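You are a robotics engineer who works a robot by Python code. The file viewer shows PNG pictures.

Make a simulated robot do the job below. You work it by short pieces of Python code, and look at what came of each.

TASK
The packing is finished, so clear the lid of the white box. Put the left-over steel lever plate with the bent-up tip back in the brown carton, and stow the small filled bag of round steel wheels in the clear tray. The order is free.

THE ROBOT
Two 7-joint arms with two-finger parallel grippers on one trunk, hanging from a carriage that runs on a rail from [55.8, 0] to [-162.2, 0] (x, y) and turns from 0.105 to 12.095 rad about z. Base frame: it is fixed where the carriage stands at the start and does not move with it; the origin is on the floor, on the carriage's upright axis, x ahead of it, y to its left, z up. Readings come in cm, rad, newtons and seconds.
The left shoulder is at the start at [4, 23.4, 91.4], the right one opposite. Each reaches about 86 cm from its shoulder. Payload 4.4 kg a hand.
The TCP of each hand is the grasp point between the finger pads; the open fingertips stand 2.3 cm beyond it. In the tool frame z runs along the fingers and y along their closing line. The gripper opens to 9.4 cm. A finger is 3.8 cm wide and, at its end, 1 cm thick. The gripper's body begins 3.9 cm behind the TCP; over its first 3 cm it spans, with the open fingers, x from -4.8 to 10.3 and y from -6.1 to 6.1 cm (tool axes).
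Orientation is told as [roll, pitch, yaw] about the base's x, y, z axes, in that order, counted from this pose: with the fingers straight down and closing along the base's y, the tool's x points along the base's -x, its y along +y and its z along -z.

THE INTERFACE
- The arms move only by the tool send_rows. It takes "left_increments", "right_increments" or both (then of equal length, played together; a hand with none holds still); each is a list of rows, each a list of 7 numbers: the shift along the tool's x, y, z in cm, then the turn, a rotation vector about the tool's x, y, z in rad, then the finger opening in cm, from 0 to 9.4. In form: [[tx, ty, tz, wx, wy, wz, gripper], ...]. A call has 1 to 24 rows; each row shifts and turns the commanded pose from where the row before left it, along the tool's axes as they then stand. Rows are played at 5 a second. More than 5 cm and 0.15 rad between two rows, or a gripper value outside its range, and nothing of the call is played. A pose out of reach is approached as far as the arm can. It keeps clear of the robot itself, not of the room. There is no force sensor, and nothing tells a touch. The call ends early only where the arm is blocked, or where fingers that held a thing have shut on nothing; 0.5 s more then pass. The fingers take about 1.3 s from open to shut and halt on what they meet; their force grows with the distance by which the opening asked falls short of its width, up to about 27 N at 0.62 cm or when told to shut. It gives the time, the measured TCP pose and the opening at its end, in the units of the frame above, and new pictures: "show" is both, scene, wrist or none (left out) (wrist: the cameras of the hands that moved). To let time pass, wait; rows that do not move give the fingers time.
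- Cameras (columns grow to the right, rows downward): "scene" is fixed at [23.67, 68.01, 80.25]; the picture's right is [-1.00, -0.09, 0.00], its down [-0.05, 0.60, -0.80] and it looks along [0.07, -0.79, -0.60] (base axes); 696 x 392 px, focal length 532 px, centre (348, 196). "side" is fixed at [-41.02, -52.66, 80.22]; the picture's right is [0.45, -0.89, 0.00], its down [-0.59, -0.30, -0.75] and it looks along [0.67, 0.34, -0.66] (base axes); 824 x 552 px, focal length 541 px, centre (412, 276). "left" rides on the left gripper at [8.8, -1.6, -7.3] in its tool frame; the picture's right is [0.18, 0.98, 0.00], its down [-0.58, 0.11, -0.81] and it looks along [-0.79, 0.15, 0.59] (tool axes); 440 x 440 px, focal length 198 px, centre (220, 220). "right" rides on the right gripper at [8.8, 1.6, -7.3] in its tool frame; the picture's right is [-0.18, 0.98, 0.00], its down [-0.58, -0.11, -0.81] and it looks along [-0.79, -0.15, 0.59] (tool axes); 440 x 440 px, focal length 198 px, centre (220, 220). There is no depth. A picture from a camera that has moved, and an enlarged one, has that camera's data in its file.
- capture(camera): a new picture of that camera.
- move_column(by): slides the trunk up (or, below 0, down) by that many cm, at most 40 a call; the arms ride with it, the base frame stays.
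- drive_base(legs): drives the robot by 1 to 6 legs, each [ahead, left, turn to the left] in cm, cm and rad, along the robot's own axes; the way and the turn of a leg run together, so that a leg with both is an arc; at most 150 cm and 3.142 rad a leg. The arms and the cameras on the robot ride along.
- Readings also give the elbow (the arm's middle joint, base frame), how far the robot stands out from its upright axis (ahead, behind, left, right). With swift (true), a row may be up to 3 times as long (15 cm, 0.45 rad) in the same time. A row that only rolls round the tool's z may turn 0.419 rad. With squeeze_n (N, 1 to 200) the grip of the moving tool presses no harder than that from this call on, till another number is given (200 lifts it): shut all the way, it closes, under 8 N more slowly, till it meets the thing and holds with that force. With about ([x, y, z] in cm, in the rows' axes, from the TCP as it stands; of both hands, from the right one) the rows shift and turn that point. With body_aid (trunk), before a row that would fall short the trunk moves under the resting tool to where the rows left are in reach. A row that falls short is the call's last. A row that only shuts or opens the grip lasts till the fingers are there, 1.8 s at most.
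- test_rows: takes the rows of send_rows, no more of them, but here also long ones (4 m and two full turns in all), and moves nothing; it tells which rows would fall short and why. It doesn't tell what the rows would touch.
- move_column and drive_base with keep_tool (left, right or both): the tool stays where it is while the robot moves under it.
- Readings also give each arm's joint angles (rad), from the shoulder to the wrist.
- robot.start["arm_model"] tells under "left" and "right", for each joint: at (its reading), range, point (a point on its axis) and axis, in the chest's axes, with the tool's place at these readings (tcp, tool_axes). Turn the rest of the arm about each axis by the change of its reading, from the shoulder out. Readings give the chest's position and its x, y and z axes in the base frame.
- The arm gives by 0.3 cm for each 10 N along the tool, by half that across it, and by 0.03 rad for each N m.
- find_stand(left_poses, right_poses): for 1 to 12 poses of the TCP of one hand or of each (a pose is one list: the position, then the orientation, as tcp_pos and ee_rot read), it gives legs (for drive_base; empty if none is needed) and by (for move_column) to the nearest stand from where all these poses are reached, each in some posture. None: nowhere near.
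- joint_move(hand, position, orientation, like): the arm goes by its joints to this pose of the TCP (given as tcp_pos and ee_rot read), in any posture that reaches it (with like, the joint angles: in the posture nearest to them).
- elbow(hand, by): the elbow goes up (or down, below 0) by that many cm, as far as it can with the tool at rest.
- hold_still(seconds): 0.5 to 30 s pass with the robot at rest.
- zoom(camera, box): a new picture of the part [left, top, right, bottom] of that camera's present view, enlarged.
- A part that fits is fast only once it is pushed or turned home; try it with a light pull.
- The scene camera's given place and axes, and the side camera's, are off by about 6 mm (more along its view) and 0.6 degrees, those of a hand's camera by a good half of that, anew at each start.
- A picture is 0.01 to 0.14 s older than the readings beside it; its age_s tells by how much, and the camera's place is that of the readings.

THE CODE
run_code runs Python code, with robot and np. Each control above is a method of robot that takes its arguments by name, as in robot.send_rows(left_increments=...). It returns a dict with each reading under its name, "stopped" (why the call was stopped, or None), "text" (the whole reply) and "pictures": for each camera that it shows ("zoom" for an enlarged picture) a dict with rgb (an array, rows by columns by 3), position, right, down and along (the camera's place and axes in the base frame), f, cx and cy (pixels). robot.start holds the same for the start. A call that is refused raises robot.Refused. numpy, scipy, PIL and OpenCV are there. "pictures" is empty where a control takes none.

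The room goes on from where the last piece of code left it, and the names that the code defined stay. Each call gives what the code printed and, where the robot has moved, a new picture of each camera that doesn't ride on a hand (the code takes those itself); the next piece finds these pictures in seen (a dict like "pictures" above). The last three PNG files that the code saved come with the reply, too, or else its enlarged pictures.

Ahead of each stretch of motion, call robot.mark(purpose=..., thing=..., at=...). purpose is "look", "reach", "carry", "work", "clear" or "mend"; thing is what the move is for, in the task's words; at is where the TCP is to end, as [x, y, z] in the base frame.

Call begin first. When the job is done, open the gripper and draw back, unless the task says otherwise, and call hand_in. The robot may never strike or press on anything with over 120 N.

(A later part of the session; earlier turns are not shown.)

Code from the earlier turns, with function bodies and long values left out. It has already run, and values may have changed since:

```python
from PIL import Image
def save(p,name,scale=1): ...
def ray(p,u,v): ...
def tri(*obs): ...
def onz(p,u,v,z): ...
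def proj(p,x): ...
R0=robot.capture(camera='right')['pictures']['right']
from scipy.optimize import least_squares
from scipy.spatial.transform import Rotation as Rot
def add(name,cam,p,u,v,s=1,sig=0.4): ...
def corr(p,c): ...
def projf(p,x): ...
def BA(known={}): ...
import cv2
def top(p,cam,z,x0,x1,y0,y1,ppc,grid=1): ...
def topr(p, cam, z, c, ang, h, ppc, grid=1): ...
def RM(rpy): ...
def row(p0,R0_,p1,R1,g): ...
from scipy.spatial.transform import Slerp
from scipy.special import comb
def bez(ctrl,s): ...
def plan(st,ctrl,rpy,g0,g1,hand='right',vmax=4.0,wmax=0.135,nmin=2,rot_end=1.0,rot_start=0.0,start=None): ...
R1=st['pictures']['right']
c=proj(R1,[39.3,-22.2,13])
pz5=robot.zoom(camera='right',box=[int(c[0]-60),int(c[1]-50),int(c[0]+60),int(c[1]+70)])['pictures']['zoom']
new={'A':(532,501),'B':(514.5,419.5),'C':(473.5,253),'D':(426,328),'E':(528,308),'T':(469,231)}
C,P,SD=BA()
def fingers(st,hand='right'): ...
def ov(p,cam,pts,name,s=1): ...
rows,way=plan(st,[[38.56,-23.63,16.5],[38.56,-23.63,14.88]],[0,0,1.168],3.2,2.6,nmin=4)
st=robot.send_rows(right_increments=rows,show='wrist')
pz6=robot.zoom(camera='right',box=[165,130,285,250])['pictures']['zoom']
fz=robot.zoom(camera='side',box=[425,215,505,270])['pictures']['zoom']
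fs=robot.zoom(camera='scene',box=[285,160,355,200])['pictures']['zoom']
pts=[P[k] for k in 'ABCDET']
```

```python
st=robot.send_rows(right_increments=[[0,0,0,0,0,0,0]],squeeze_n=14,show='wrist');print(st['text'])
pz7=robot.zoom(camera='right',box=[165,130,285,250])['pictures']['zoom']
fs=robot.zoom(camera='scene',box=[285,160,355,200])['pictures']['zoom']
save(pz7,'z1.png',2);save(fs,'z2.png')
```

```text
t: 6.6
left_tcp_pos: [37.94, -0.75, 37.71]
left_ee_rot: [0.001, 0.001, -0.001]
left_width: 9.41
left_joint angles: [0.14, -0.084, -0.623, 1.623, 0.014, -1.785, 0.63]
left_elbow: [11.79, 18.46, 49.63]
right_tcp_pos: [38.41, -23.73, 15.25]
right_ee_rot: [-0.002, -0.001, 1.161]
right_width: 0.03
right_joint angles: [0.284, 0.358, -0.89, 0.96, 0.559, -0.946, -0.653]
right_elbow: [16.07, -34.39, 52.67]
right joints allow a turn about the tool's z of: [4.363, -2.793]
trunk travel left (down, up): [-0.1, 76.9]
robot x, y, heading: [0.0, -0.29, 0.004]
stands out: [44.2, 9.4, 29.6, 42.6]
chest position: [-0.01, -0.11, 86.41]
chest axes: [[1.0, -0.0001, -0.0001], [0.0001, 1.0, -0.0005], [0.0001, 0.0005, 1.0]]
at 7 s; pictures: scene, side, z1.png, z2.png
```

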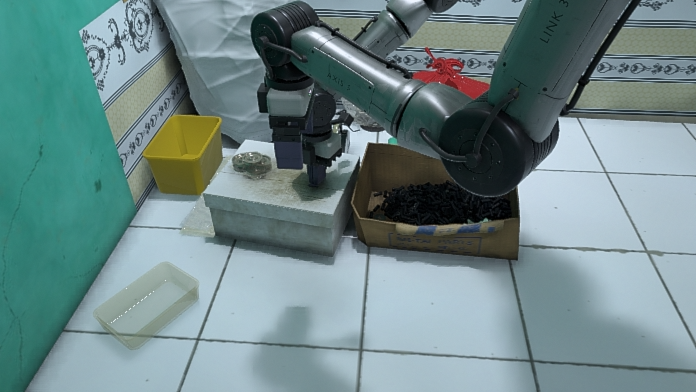

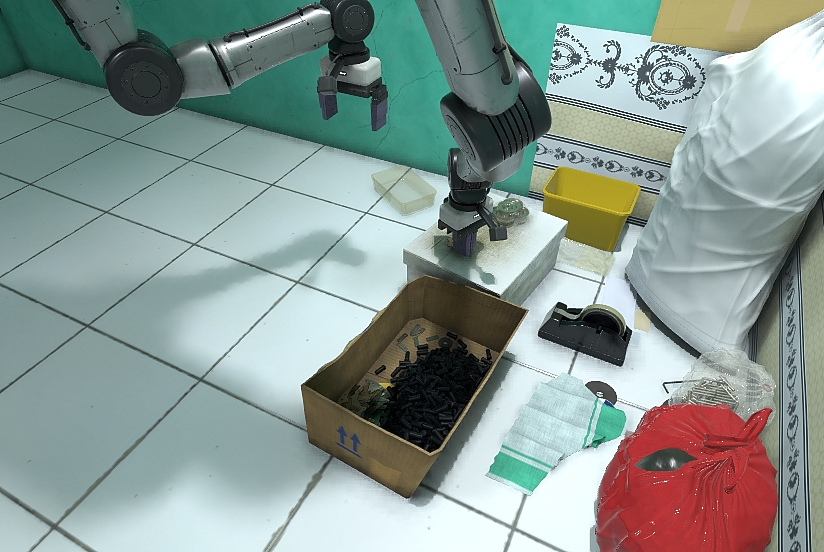

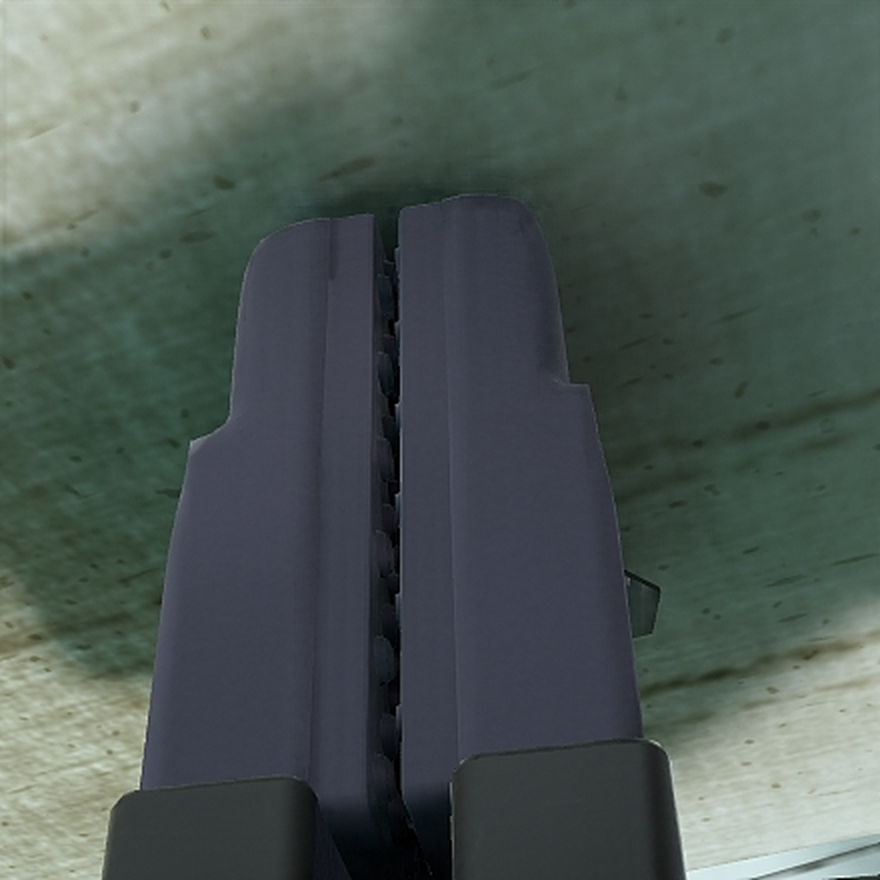

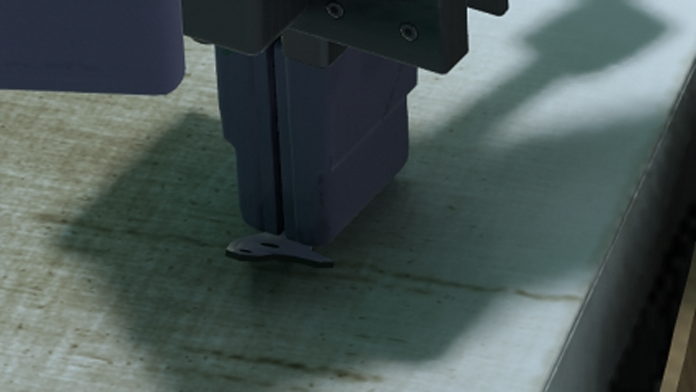

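```python
robot.mark(purpose='mend',thing='steel lever plate with the bent-up tip',at=[38.6,-23.65,15.7])
st=robot.send_rows(right_increments=[[0,0,-0.5,0,0,0,0],[0,0,-0.25,0,0,0,2.4],[0,0,0,0,0,0,2.4]],show='wrist');print(st['text'])
pz7=robot.zoom(camera='right',box=[165,130,285,250])['pictures']['zoom']
fs=robot.zoom(camera='scene',box=[285,160,355,200])['pictures']['zoom']
ov(pz7,'right',fingers(st)+pts,'z1.png',2);ov(fs,'scene',pts,'z2.png')
```

```text
t: 7.7
left_tcp_pos: [38.03, -0.64, 37.6]
left_ee_rot: [0.001, 0.001, -0.001]
left_width: 9.41
left_joint angles: [0.14, -0.084, -0.621, 1.625, 0.014, -1.787, 0.63]
left_elbow: [11.79, 18.46, 49.63]
right_tcp_pos: [38.49, -23.67, 15.69]
right_ee_rot: [-0.002, -0.001, 1.161]
right_width: 2.45
right_joint angles: [0.278, 0.375, -0.888, 1.002, 0.553, -0.969, -0.637]
right_elbow: [15.3, -34.84, 52.51]
right joints allow a turn about the tool's z of: [4.363, -2.793]
trunk travel left (down, up): [-0.1, 76.9]
robot x, y, heading: [0.0, -0.29, 0.004]
stands out: [44.2, 9.4, 29.7, 43.2]
chest position: [0.01, -0.03, 86.41]
chest axes: [[1.0, 0.0, 0.0001], [0.0, 1.0, 0.0001], [-0.0001, -0.0001, 1.0]]
at 8 s; pictures: scene, side, z1.png, z2.png
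```

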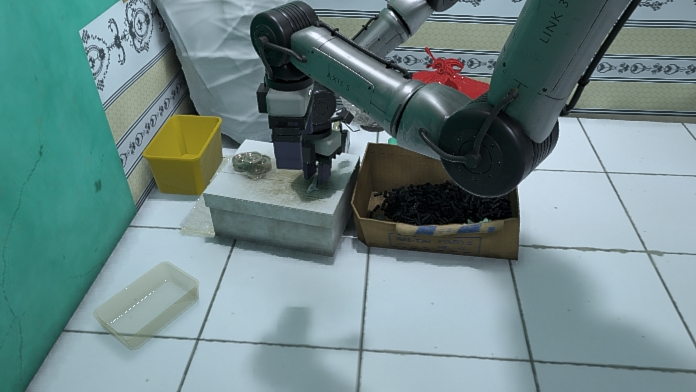

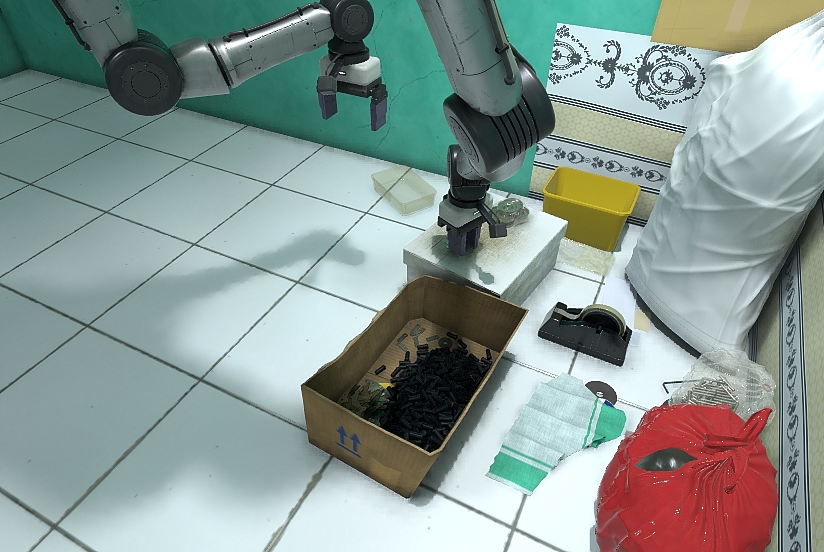

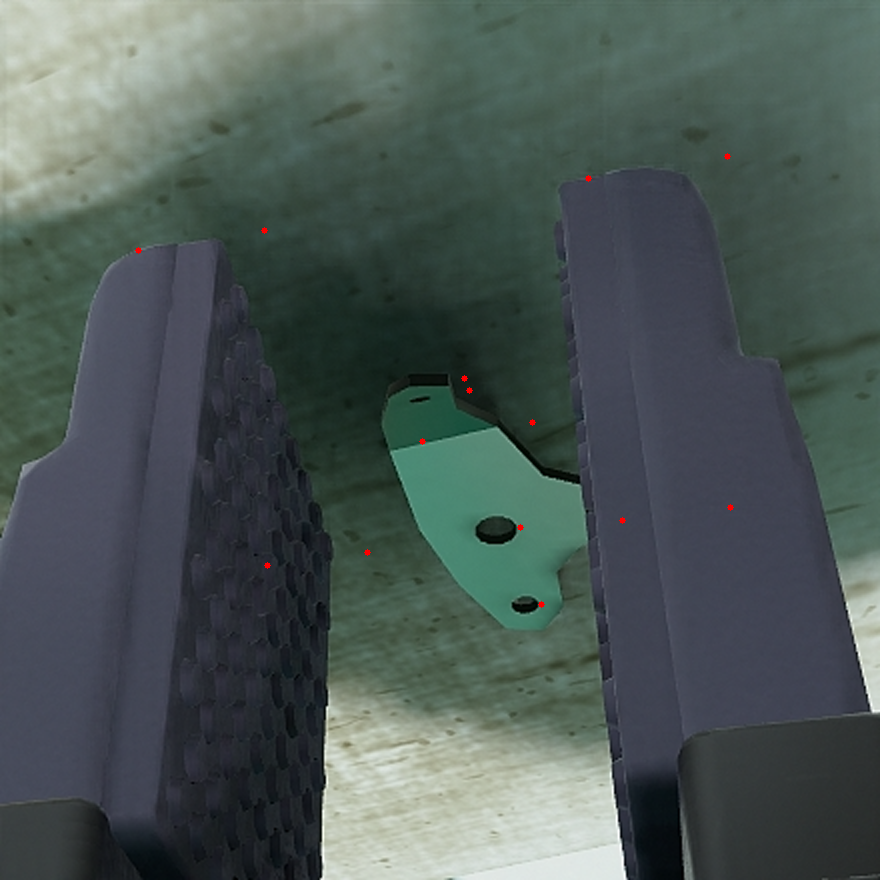

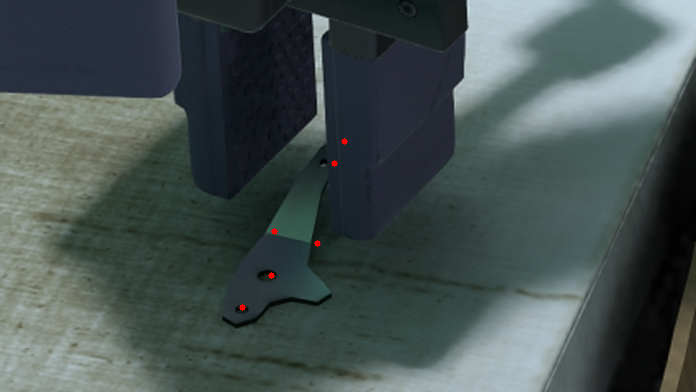

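```python
def toolcam(p,extra=np.zeros(3)):
    q=dict(p);q['position']=np.array([8.8,1.6,-7.3])
    Rs=RM(robot.start['right_ee_rot'])
    for k in('right','down','along'): q[k]=Rs.T@R0[k]
    q=corr(q,C['right']);q['position']=q['position']+extra
    return q
fo=[(pz7,2.45,[(218,240),(560,184),(332,550)]),(pz6,2.6,[(210,241),(570,181),(324,552)]),(pz5,3.19,[(167,336),(604,263),(287,640)])]
def r_(e):
    r=[]
    for p,w,uv in fo:
        q=toolcam(p,e[:3]);h=w/2+e[3]
        for x,u in zip(([1.9,-h,2.3],[1.9,h,2.3],[-1.9,-h,2.3]),uv): r+=list((projf(q,x)*2-u)/3)
    return np.r_[r,e[:3]/0.12]
s=least_squares(r_,np.zeros(4));EX=s.x[:3];print(s.x,s.fun.round(1))
def basecam(p,st):
    q=toolcam(p,EX);R=RM(st['right_ee_rot']);q['position']=st['right_tcp_pos']+R@q['position']
    for k in('right','down','along'): q[k]=R@q[k]
    return q
q=basecam(pz7,st);print(q['position'],corr(pz7,C['right'])['position'])
uv={'A':(525,604),'B':(495,530),'C':(419,400),'D':(391,449),'E':(498,427),'T':(411,386)}
def r2(e):
    M=Rot.from_euler('z',e[3]).as_matrix();m=(P['D']+P['E'])/2
    return np.concatenate([projf(q,m+e[:3]+M@(P[k]-m))*2-u for k,u in uv.items()])
s=least_squares(r2,np.zeros(4));print(s.x,s.fun.round(1))
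print('mid bend',(P['D']+P['E'])/2+s.x[:3]); print([ (k,onz(q,u[0]/2,u[1]/2,12.61)) for k,u in uv.items() if k in 'ABDE'])
qs=corr(fs,C['scene']);print([onz(qs,*u,12.61) for u in ((241,309),(266,276),(266,232),(310,243))])
```

```text
[ 0.07273405  0.13497055 -0.10407838  0.10207793] [ 0.7 -0.6  0.3 -0.2 -0.6  0.5  0.3 -0.4  0.3  0.3 -0.4  0.1  0.  -0.8
 -0.4  0.2 -0.2  1.3  0.6  1.1 -0.9]
[ 33.76843669 -31.06840238  22.70551231] [ 34.11124601 -31.02185449  22.53356164]
[-0.01473375 -0.09712197  0.16941691  0.05474936] [-0.3  0.2  1.2 -0.2  1.7 -1.3 -1.4 -0.1 -0.6 -1.  -0.7  2.2]
mid bend [ 39.02074763 -22.62802606  12.78358843]
[('A', array([ 39.77, -19.78,  12.61])), ('B', array([ 39.4 , -21.03,  12.61])), ('D', array([ 39.62, -22.64,  12.61])), ('E', array([ 38.6 , -22.3 ,  12.61]))]
[array([ 39.84, -19.84,  12.61]), array([ 39.47, -21.06,  12.61]), array([ 39.7 , -22.66,  12.61]), array([ 38.68, -22.33,  12.61])]
at 8 s; pictures: none, as the robot has not moved
```

```python
psi=1.216;lean=np.radians(25);a=np.array([np.cos(psi),np.sin(psi),0])
Rg=RM([0,-lean,psi]);Cp=np.array([39.05,-22.58,12.99])-0.45*a
tg=Cp-Rg@np.array([1.2,0,2.3]);print(tg,Rg.round(2))
robot.mark(purpose='mend',thing='steel lever plate with the bent-up tip',at=[float(x) for x in tg])
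rows,way=plan(st,[tg],[0,-lean,psi],2.4,2.0,nmin=4,wmax=0.145);print(len(rows),robot.test_rows(right_increments=rows)['text'])
for r in rows: r[6]=2.0
st=robot.send_rows(right_increments=rows,show='wrist');print(st['text'])
pz8=robot.zoom(camera='right',box=[165,120,285,240])['pictures']['zoom']
fs=robot.zoom(camera='scene',box=[285,160,355,200])['pictures']['zoom']
fz=robot.zoom(camera='side',box=[425,215,505,270])['pictures']['zoom']
save(pz8,'z1.png',2);save(fs,'z2.png');save(fz,'z3.png')
```

```text
[ 38.93381135 -22.89362203  15.58164982] [[-0.31 -0.94  0.15]
 [-0.85  0.35  0.4 ]
 [-0.42  0.   -0.91]]
6 every row is in reach
t: 9.3
left_tcp_pos: [38.0, -0.66, 37.59]
left_ee_rot: [0.001, 0.001, -0.001]
left_width: 9.41
left_joint angles: [0.14, -0.084, -0.621, 1.623, 0.014, -1.787, 0.63]
left_elbow: [11.79, 18.46, 49.63]
right_tcp_pos: [38.95, -22.99, 15.55]
right_ee_rot: [0.0, -0.438, 1.217]
right_width: 2.04
right_joint angles: [0.216, 0.419, -0.785, 0.955, 1.115, -0.667, -1.222]
right_elbow: [13.61, -36.34, 52.59]
right joints allow a turn about the tool's z of: [4.887, -1.92]
trunk travel left (down, up): [-0.1, 76.9]
robot x, y, heading: [0.0, -0.29, 0.004]
stands out: [43.6, 9.4, 29.7, 44.7]
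chest position: [-0.01, -0.04, 86.41]
chest axes: [[1.0, 0.0, -0.0001], [0.0, 1.0, 0.0], [0.0001, 0.0, 1.0]]
at 9 s; pictures: scene, side, z1.png, z2.png, z3.png
```

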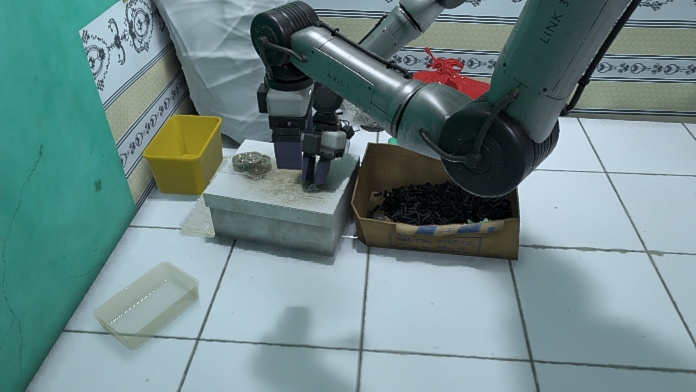

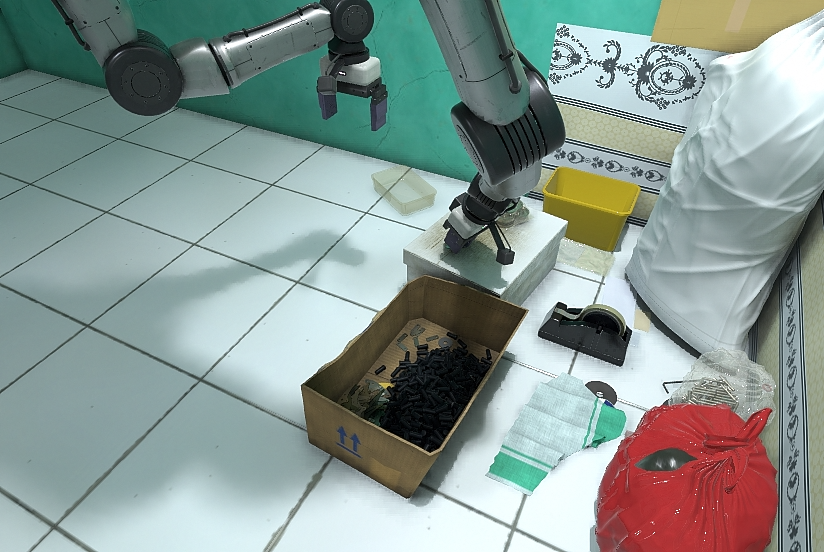

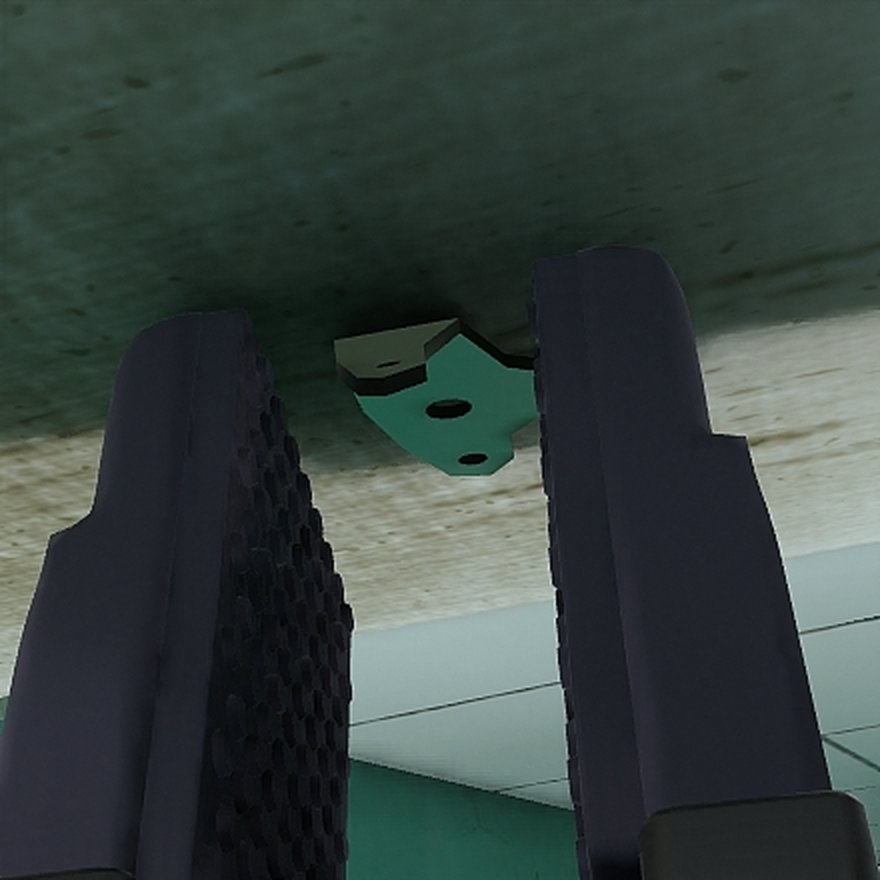

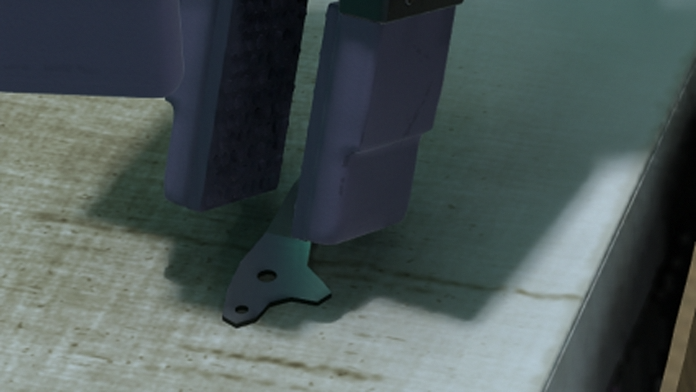

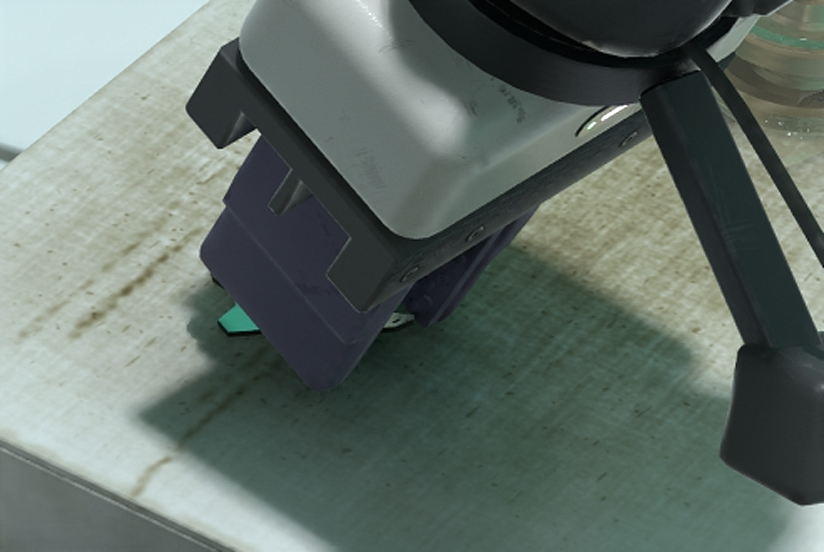

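```python
st=robot.send_rows(right_increments=[[0,0,0,0,0,0,0]],squeeze_n=2.5);print(st['t'],st['right_width'],st['right_tcp_pos'],st['stopped'])
if 0.5<st['right_width']<1.15:
    robot.mark(purpose='carry',thing='steel lever plate with the bent-up tip',at=[9,-22,7])
    up=list(RM(st['right_ee_rot']).T@np.array([0,0,1.]))
    st=robot.send_rows(right_increments=[[float(x*k) for x in up]+[0,0,0,0] for k in (0.8,1.4,0.8)]);print(st['text'])
pz8=robot.zoom(camera='right',box=[165,120,285,240])['pictures']['zoom']
fs=robot.zoom(camera='scene',box=[280,152,360,200])['pictures']['zoom']
fz=robot.zoom(camera='side',box=[425,210,505,265])['pictures']['zoom']
save(pz8,'z1.png',2);save(fs,'z2.png');save(fz,'z3.png')
```

```text
10.9 0.0 [38.98, -22.98, 15.55] None
at 11 s; pictures: scene, side, z1.png, z2.png, z3.png
```

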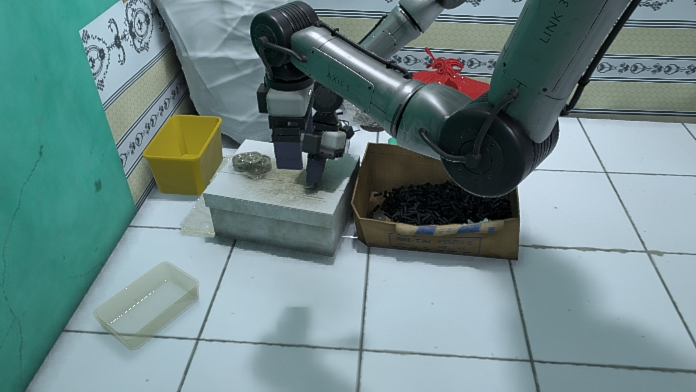

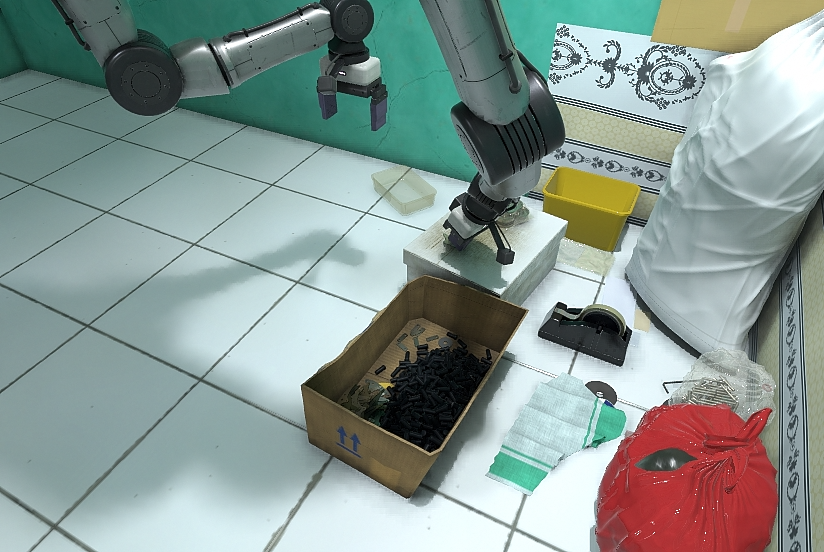

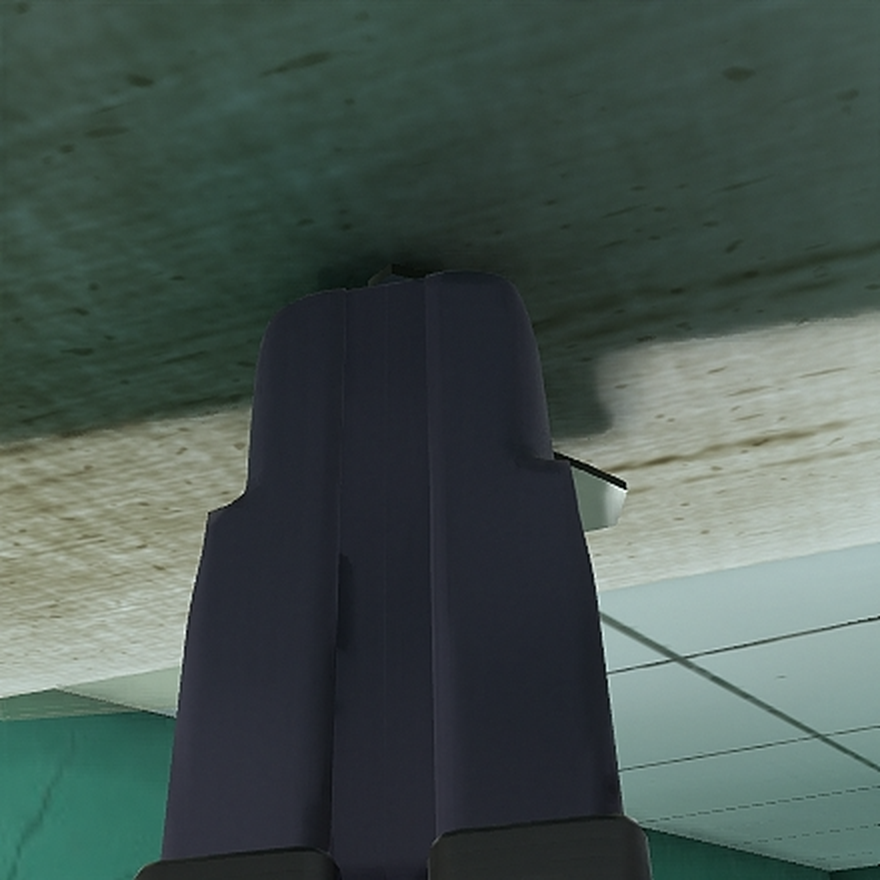

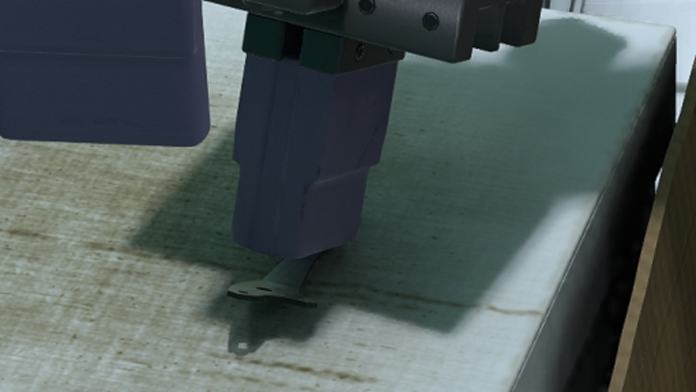

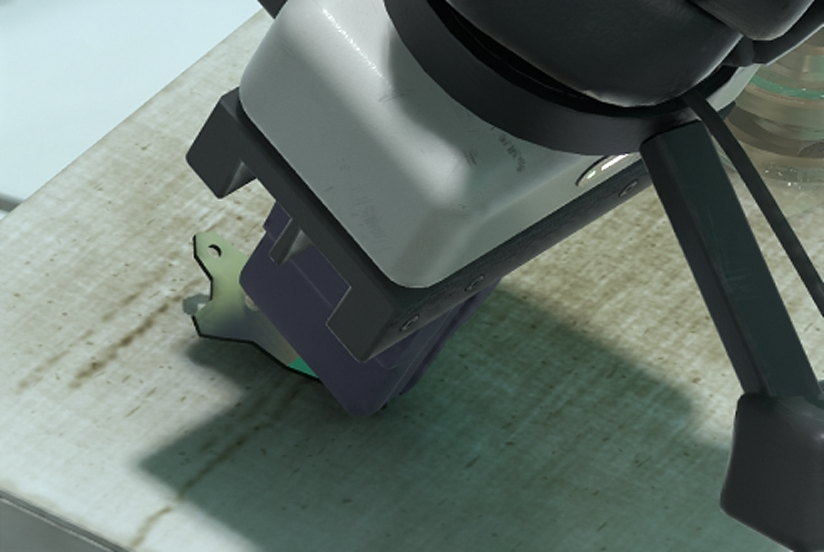

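```python
PM={k:P[k].copy() for k in 'ABCDET'}
PM['L1']=P['B']+np.array([38.31-39.73,-20.46+21.04,0]);PM['L2']=P['B']+np.array([38.58-39.73,-20.13+21.04,0])
m0=(P['D']+P['E'])/2;b=P['D']-P['E'];az0=np.arctan2(b[1],b[0])+np.pi/2
PL={k:Rot.from_euler('z',-az0).apply(v-m0) for k,v in PM.items()};print(az0,{k:v.round(2) for k,v in PL.items()})
def fitplate(obs,x0,flat=False):
    def r(e):
        M=Rot.from_euler('xyz',e[3:]).as_matrix()
        o=np.concatenate([(projf(q,e[:3]+M@PL[k])*s-u) for q,s,k,u in obs])
        return np.r_[o,e[3:5]*(3000 if flat else 0)]
    s=least_squares(r,x0);print('fit',s.x.round(3),'rms',np.sqrt(np.mean(s.fun**2)).round(2));return s.x
qa,qb=corr(fz,C['side']),corr(fs,C['scene'])
e=fitplate([(qa,1,'A',(215,250)),(qa,1,'L2',(194,313)),(qa,1,'L1',(201,334)),(qb,1,'A',(241,292)),(qb,1,'B',(264,289)),(qb,1,'L1',(317,303))],[39.4,-21.4,12.6,0,-.5,1.25])
# width of the gripper's body
qt=toolcam(R1,EX)
for u,v in((181,535),(735,486)): print('block lower corner',onz(qt,u/2,v/2,-3.9))
for u,v in((133,650),(803,623)):
    o,d=ray(qt,u/2,v/2);print('upper',(o+d*(2.45-o[0])/d[0]).round(2))
def facepose(e,phi=np.radians(39),w=0.7,back=0,up=0,lid=12.48,Qz=0.88,Qs=-1.38):
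    a=np.array([np.cos(e[5]),np.sin(e[5]),0]);rpy=[np.pi/2-phi,0,e[5]-np.pi/2];R=RM(rpy)
    Q=np.array([e[0],e[1],lid+Qz+up])+Qs*a
    return Q+R[:,1]*w/2-R[:,2]*(2.3+back),rpy
pre,rpy=facepose(e,back=1.8,up=0.2);fin,_=facepose(e);print(pre,fin,rpy,RM(rpy).round(2))
p=np.array(st['right_tcp_pos'])
rows,way=plan(st,[p+[0,-.3,4],pre+[0,0,2.5],pre],rpy,0,0.7,wmax=0.148,rot_start=0.15)
print(len(rows),robot.test_rows(right_increments=rows+[[float(x) for x in row(pre,RM(rpy),fin,RM(rpy),.7)]])['text'])
def sweep(st,rows):
    p=np.array(st['right_tcp_pos']);R=RM(st['right_ee_rot'])
    for r in rows:
        p=p+R@r[:3];R=R@Rot.from_rotvec(r[3:6]).as_matrix()
        f=min((p+R@[x,y,2.3])[2] for x in(-1.9,1.9) for y in(-r[6]/2-1.05,r[6]/2+1.05))
        bz=min((p+R@[x,y,-3.9])[2] for x in(-3.3,3.3) for y in(-6.1,6.1));cz=min((p+R@[10.3,y,-4.5])[2] for y in(-.5,3.7))
        print(p.round(1),'finger %.1f body %.1f cam %.1f'%(f,bz,cz))
sweep(st,rows)
```

```text
1.210648934350375 {'A': array([ 2.74,  0.18, -0.01]), 'B': array([ 1.45,  0.17, -0.01]), 'C': array([-1.52,  0.21,  1.06]), 'D': array([-0.  , -0.53, -0.  ]), 'E': array([0.  , 0.53, 0.  ]), 'T': array([-1.95,  0.24,  1.39]), 'L1': array([ 1.49,  1.7 , -0.01]), 'L2': array([ 1.89,  1.57, -0.01])}
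fit [ 3.9525e+01 -2.1571e+01  1.2595e+01 -1.2000e-02 -5.4100e-01  1.2480e+00] rms 0.79
block lower corner [ 2.34 -5.02 -3.9 ]
block lower corner [ 2.37  4.98 -3.9 ]
upper [ 2.45 -4.93 -5.95]
upper [ 2.45  4.91 -5.94]
[ 38.14758557 -25.69337424  16.41221469] [ 38.59096574 -24.36663728  15.07943799] [np.float64(0.8901179185171081), 0, np.float64(-0.322519963511964)] [[-0.95  0.2   0.25]
 [ 0.32  0.6   0.74]
 [ 0.    0.78 -0.63]]
16 every row is in reach
[ 39.  -23.   15.6] finger 12.8 body 17.8 cam 15.3
[ 39.  -23.   15.9] finger 13.0 body 18.0 cam 15.6
[ 39.  -23.1  16.4] finger 13.5 body 18.5 cam 16.1
[ 38.9 -23.2  16.8] finger 13.8 body 18.4 cam 16.3
[ 38.9 -23.3  17.2] finger 14.2 body 18.2 cam 16.4
[ 38.9 -23.5  17.6] finger 14.5 body 18.0 cam 16.7
[ 38.8 -23.7  18. ] finger 14.9 body 17.8 cam 17.1
[ 38.7 -24.1  18.3] finger 15.1 body 17.6 cam 17.5
[ 38.6 -24.5  18.4] finger 15.3 body 17.3 cam 17.8
[ 38.4 -24.9  18.3] finger 15.2 body 16.8 cam 18.0
[ 38.3 -25.2  18. ] finger 15.0 body 16.2 cam 18.1
[ 38.2 -25.5  17.6] finger 14.7 body 15.5 cam 18.3
[ 38.2 -25.6  17.2] finger 14.4 body 15.0 cam 18.4
[ 38.2 -25.7  16.8] finger 14.1 body 14.5 cam 18.6
[ 38.1 -25.7  16.5] finger 13.9 body 14.2 cam 18.8
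[ 38.1 -25.7  16.4] finger 13.9 body 14.1 cam 18.9
at 11 s; pictures: scene, side
```

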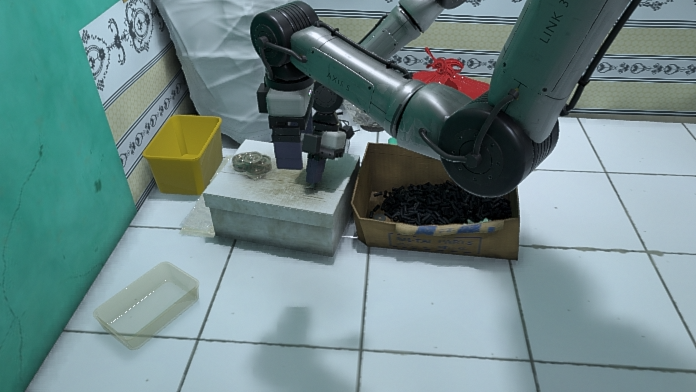

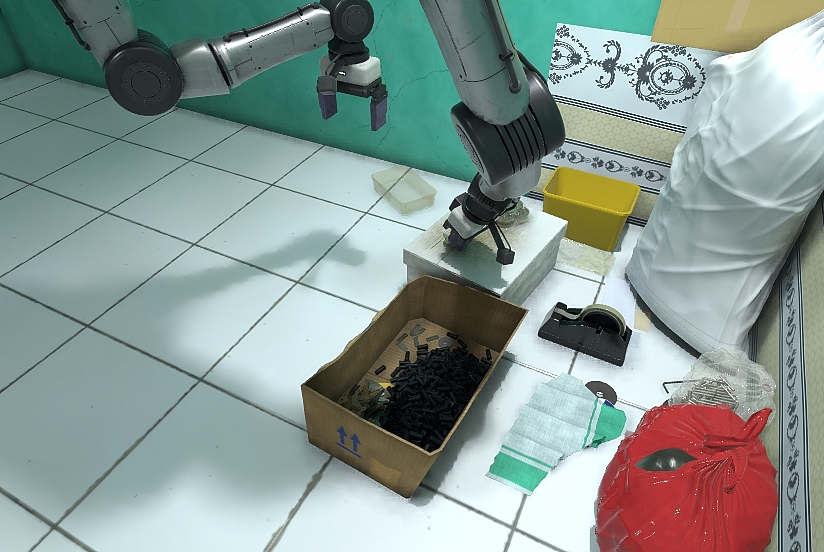

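```python
for i,r in enumerate(rows): r[6]=0.0 if i<7 else 0.7
robot.mark(purpose='mend',thing='steel lever plate with the bent-up tip',at=[float(x) for x in fin])
st=robot.send_rows(right_increments=rows,show='wrist',squeeze_n=200);print(st['text'])
pz9=robot.zoom(camera='right',box=[165,100,285,220])['pictures']['zoom']
fs=robot.zoom(camera='scene',box=[285,160,355,200])['pictures']['zoom']
fz=robot.zoom(camera='side',box=[430,215,510,270])['pictures']['zoom']
save(pz9,'z1.png',2);save(fs,'z2.png');save(fz,'z3.png')
```

```text
t: 14.5
left_tcp_pos: [38.03, -0.67, 37.59]
left_ee_rot: [0.001, 0.001, -0.001]
left_width: 9.41
left_joint angles: [0.14, -0.084, -0.623, 1.623, 0.014, -1.787, 0.63]
left_elbow: [11.79, 18.46, 49.63]
right_tcp_pos: [38.12, -25.59, 16.43]
right_ee_rot: [0.887, 0.003, -0.32]
right_width: 0.59
right_joint angles: [0.18, 0.325, -0.356, 0.649, 1.703, -0.955, -0.569]
right_elbow: [13.29, -34.12, 51.73]
right joints allow a turn about the tool's z of: [3.665, -2.443]
trunk travel left (down, up): [-0.1, 76.9]
robot x, y, heading: [0.0, -0.29, 0.004]
stands out: [43.4, 9.4, 29.6, 43.9]
chest position: [0.01, -0.05, 86.41]
chest axes: [[1.0, 0.0, 0.0001], [0.0, 1.0, -0.0001], [-0.0001, 0.0001, 1.0]]
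at 15 s; pictures: scene, side, z1.png, z2.png, z3.png
```

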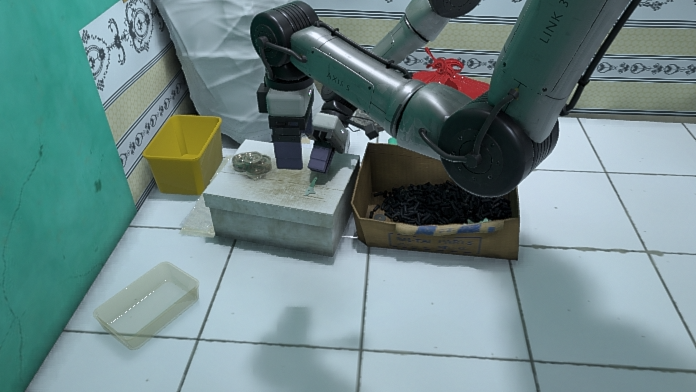

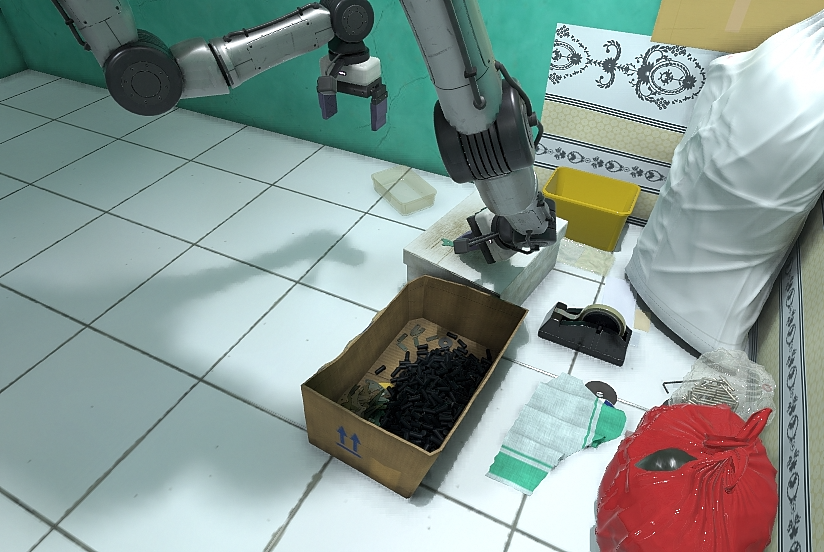

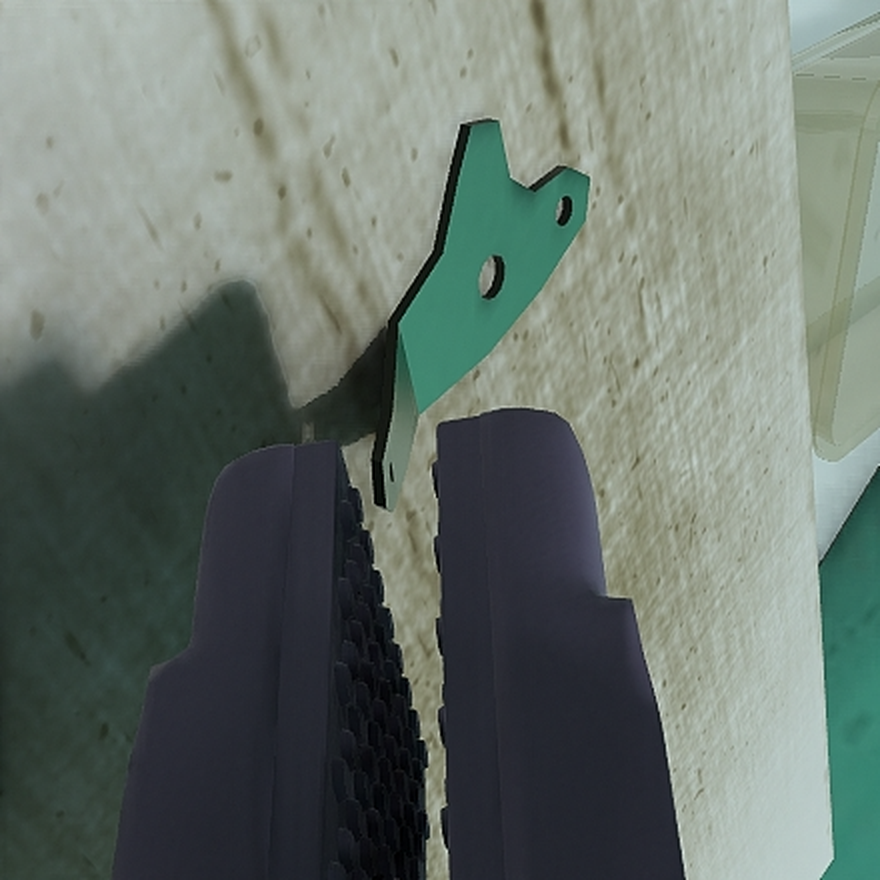

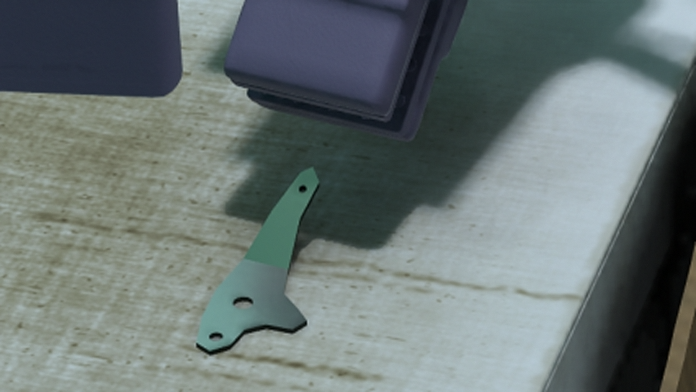

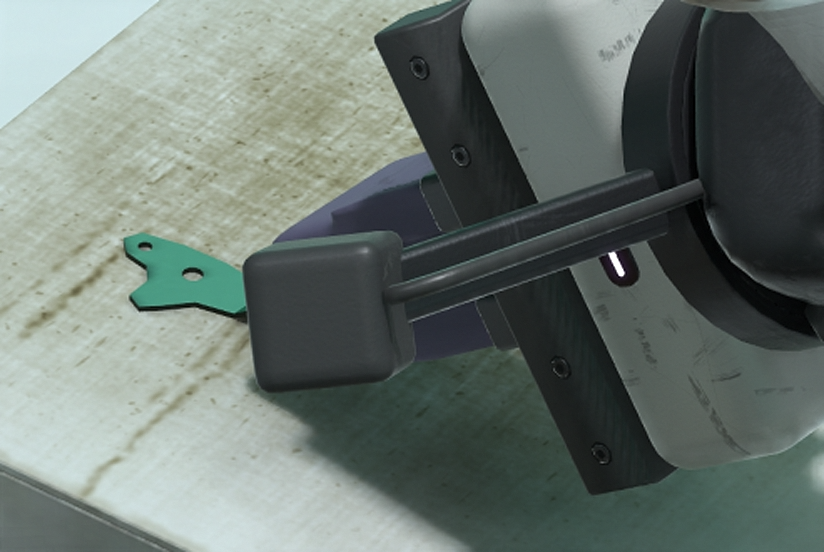

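```python
qa,qb=corr(fz,C['side']),corr(fs,C['scene'])
e1=fitplate([(qa,1,'A',(146,246)),(qa,1,'B',(192,274)),(qb,1,'A',(216,336)),(qb,1,'B',(243,302)),(qb,1,'C',(303,188)),(qb,1,'D',(245,258)),(qb,1,'E',(288,269)),(qb,1,'T',(313,167))],[39.4,-21.4,12.6,0,0,1.25],True)
qw=basecam(pz9,st)
ow=[('A',(565,211)),('B',(492,277)),('E',(398,323)),('D',(419,414)),('L1',(469,125)),('L2',(497,121)),('C',(392,472)),('T',(391,511))]
e2=fitplate([(qw,2,k,u) for k,u in ow],e1,True)
p=np.array(st['right_tcp_pos']);R=RM(st['right_ee_rot'])
for e_ in(e1,e2):
    M=Rot.from_euler('xyz',e_[3:]).as_matrix()
    print({k:(R.T@(e_[:3]+M@PL[k]-p)).round(2) for k in 'TDEA'})
ov(fs,'scene',fingers(st),'z1.png',2)
print([projf(qw,x).round(1)*2 for x in fingers(st)])
qt=toolcam(pz9,EX)
for u in [(338,441),(295,446),(255,450),(228,464),(215,486),(207,520),(193,640),(152,670)]:
    o,d=ray(qt,u[0]/2,u[1]/2);print(u,[(o+d*(x-o[0])/d[0]).round(2) for x in (1.9,1.7)])
```

```text
fit [ 39.534 -21.505  12.613   0.     -0.      1.247] rms 0.47
fit [ 39.438 -21.407  12.659  -0.      0.      1.257] rms 1.32
{'T': array([ 0.19, -0.38,  3.37]), 'D': array([-0.6 , -0.23,  5.76]), 'E': array([ 0.47, -0.23,  5.76]), 'A': array([0.1 , 1.5 , 7.89])}
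{'T': array([ 0.29, -0.31,  3.39]), 'D': array([-0.48, -0.15,  5.78]), 'E': array([ 0.59, -0.16,  5.78]), 'A': array([0.25, 1.57, 7.91])}
[array([433.4, 758.4]), array([333.4, 771. ]), array([349.8, 437.4]), array([224. , 457.6]), array([493.4, 750.8]), array([596.8, 737.6]), array([425.4, 425.2]), array([556.6, 404.2])]
(338, 441) [array([ 1.9 , -0.39,  2.28]), array([ 1.7 , -0.44,  2.56])]
(295, 446) [array([ 1.9 , -0.73,  2.3 ]), array([ 1.7 , -0.79,  2.58])]
(255, 450) [array([ 1.9 , -1.05,  2.33]), array([ 1.7 , -1.12,  2.61])]
(228, 464) [array([ 1.9 , -1.26,  2.21]), array([ 1.7 , -1.34,  2.49])]
(215, 486) [array([ 1.9 , -1.34,  1.97]), array([ 1.7 , -1.42,  2.24])]
(207, 520) [array([ 1.9 , -1.38,  1.58]), array([ 1.7 , -1.46,  1.84])]
(193, 640) [array([ 1.9 , -1.38,  0.31]), array([ 1.7 , -1.46,  0.53])]
(152, 670) [array([ 1.9 , -1.65,  0.07]), array([ 1.7 , -1.74,  0.28])]
at 15 s; pictures: z1.png
```

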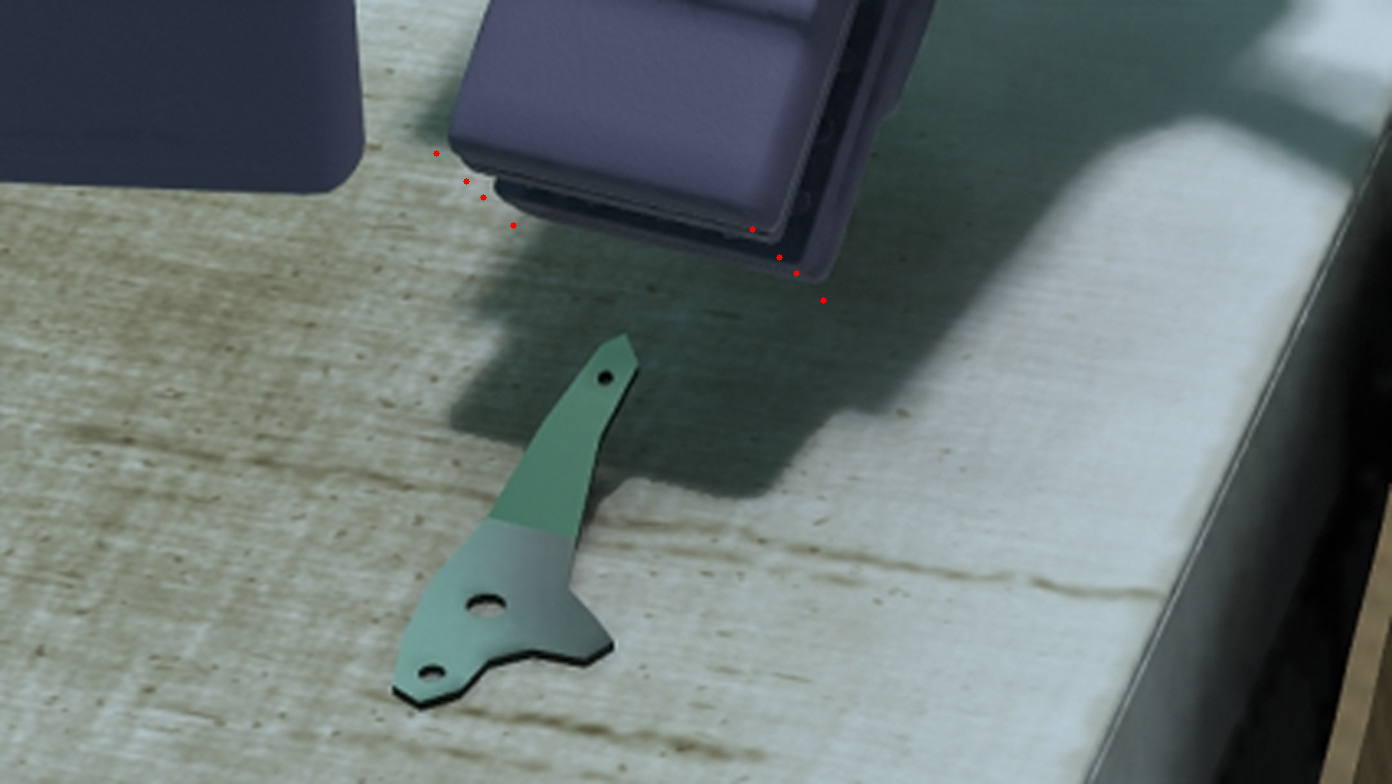

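```python
robot.mark(purpose='mend',thing='steel lever plate with the bent-up tip',at=[float(x) for x in p+R@[0.1,-0.26,1.92]])
st=robot.send_rows(right_increments=[[0.1,-0.26,0.5,0,0,0,0.7],[0,0,0.6,0,0,0,0.7],[0,0,0.5,0,0,0,0.7],[0,0,0.32,0,0,0,0.7]]);print(st['text'])
pz9=robot.zoom(camera='right',box=[165,120,285,240])['pictures']['zoom']
fs=robot.zoom(camera='scene',box=[285,160,355,200])['pictures']['zoom']
save(pz9,'z1.png',2);save(fs,'z2.png')
```

```text
t: 15.9
left_tcp_pos: [37.98, -0.67, 37.58]
left_ee_rot: [0.001, 0.001, -0.001]
left_width: 9.41
left_joint angles: [0.14, -0.084, -0.621, 1.623, 0.014, -1.787, 0.63]
left_elbow: [11.79, 18.46, 49.63]
right_tcp_pos: [38.37, -24.16, 15.02]
right_ee_rot: [0.886, 0.002, -0.319]
right_width: 0.59
right_joint angles: [0.25, 0.264, -0.342, 0.48, 1.714, -0.956, -0.675]
right_elbow: [15.76, -32.28, 51.47]
right joints allow a turn about the tool's z of: [3.665, -2.269]
trunk travel left (down, up): [-0.1, 76.9]
robot x, y, heading: [0.0, -0.29, 0.004]
stands out: [43.3, 9.4, 29.6, 42.5]
chest position: [-0.03, -0.05, 86.41]
chest axes: [[1.0, 0.0, -0.0002], [0.0, 1.0, -0.0001], [0.0002, 0.0001, 1.0]]
at 16 s; pictures: scene, side, z1.png, z2.png
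```

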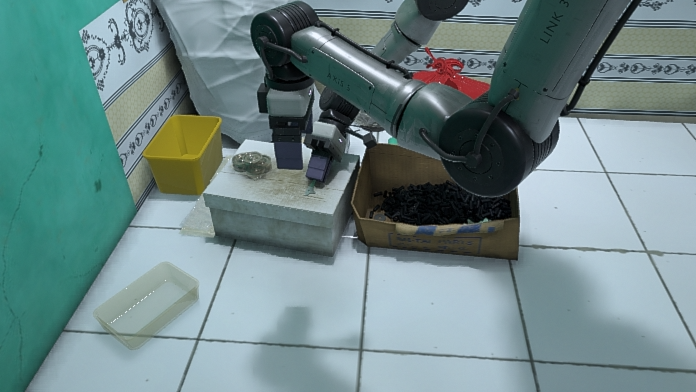

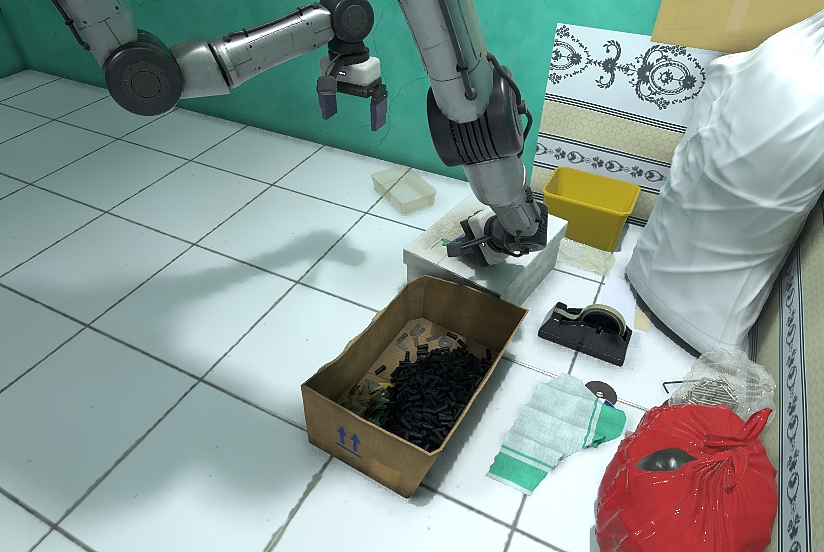

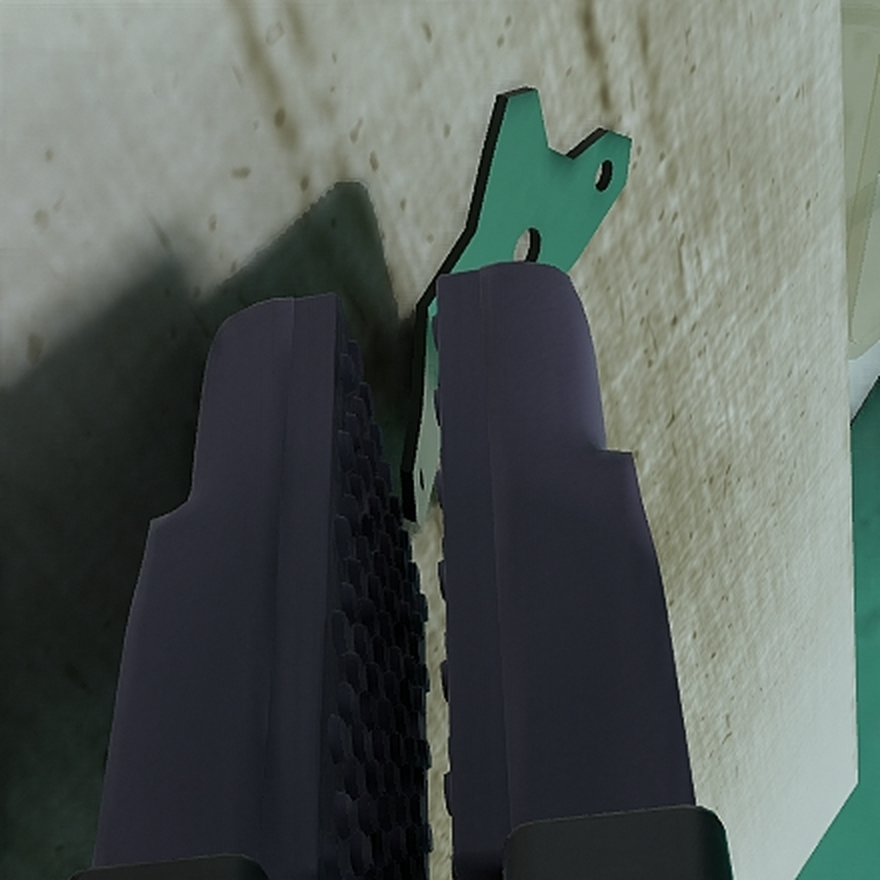

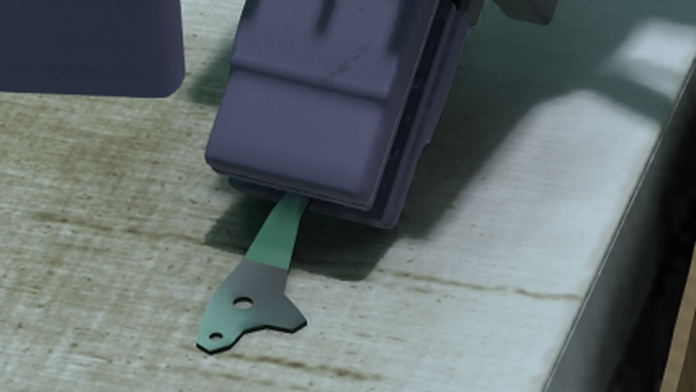

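```python
st=robot.send_rows(right_increments=[[0,0,0,0,0,0,0]]);print(st['t'],st['right_width'],st['right_tcp_pos'],st['right_ee_rot'],st['stopped'])
pz9=robot.zoom(camera='right',box=[165,120,285,240])['pictures']['zoom']
fs=robot.zoom(camera='scene',box=[285,160,355,200])['pictures']['zoom']
cz4=robot.zoom(camera='side',box=[325,355,425,440])['pictures']['zoom']
cz5=robot.zoom(camera='scene',box=[440,195,520,240])['pictures']['zoom']
save(pz9,'z1.png',2);save(fs,'z2.png')
g=lambda a:(255*(a/255.)**0.6).astype('u1')
Image.fromarray(np.vstack([g(cz4['rgb']),np.pad(g(cz5['rgb']),((0,0),(0,128),(0,0)))])).save('z3.png')
```

```text
16.7 0.01 [38.37, -24.14, 15.06] [0.888, 0.002, -0.323] None
at 17 s; pictures: scene, side, z1.png, z2.png, z3.png
```

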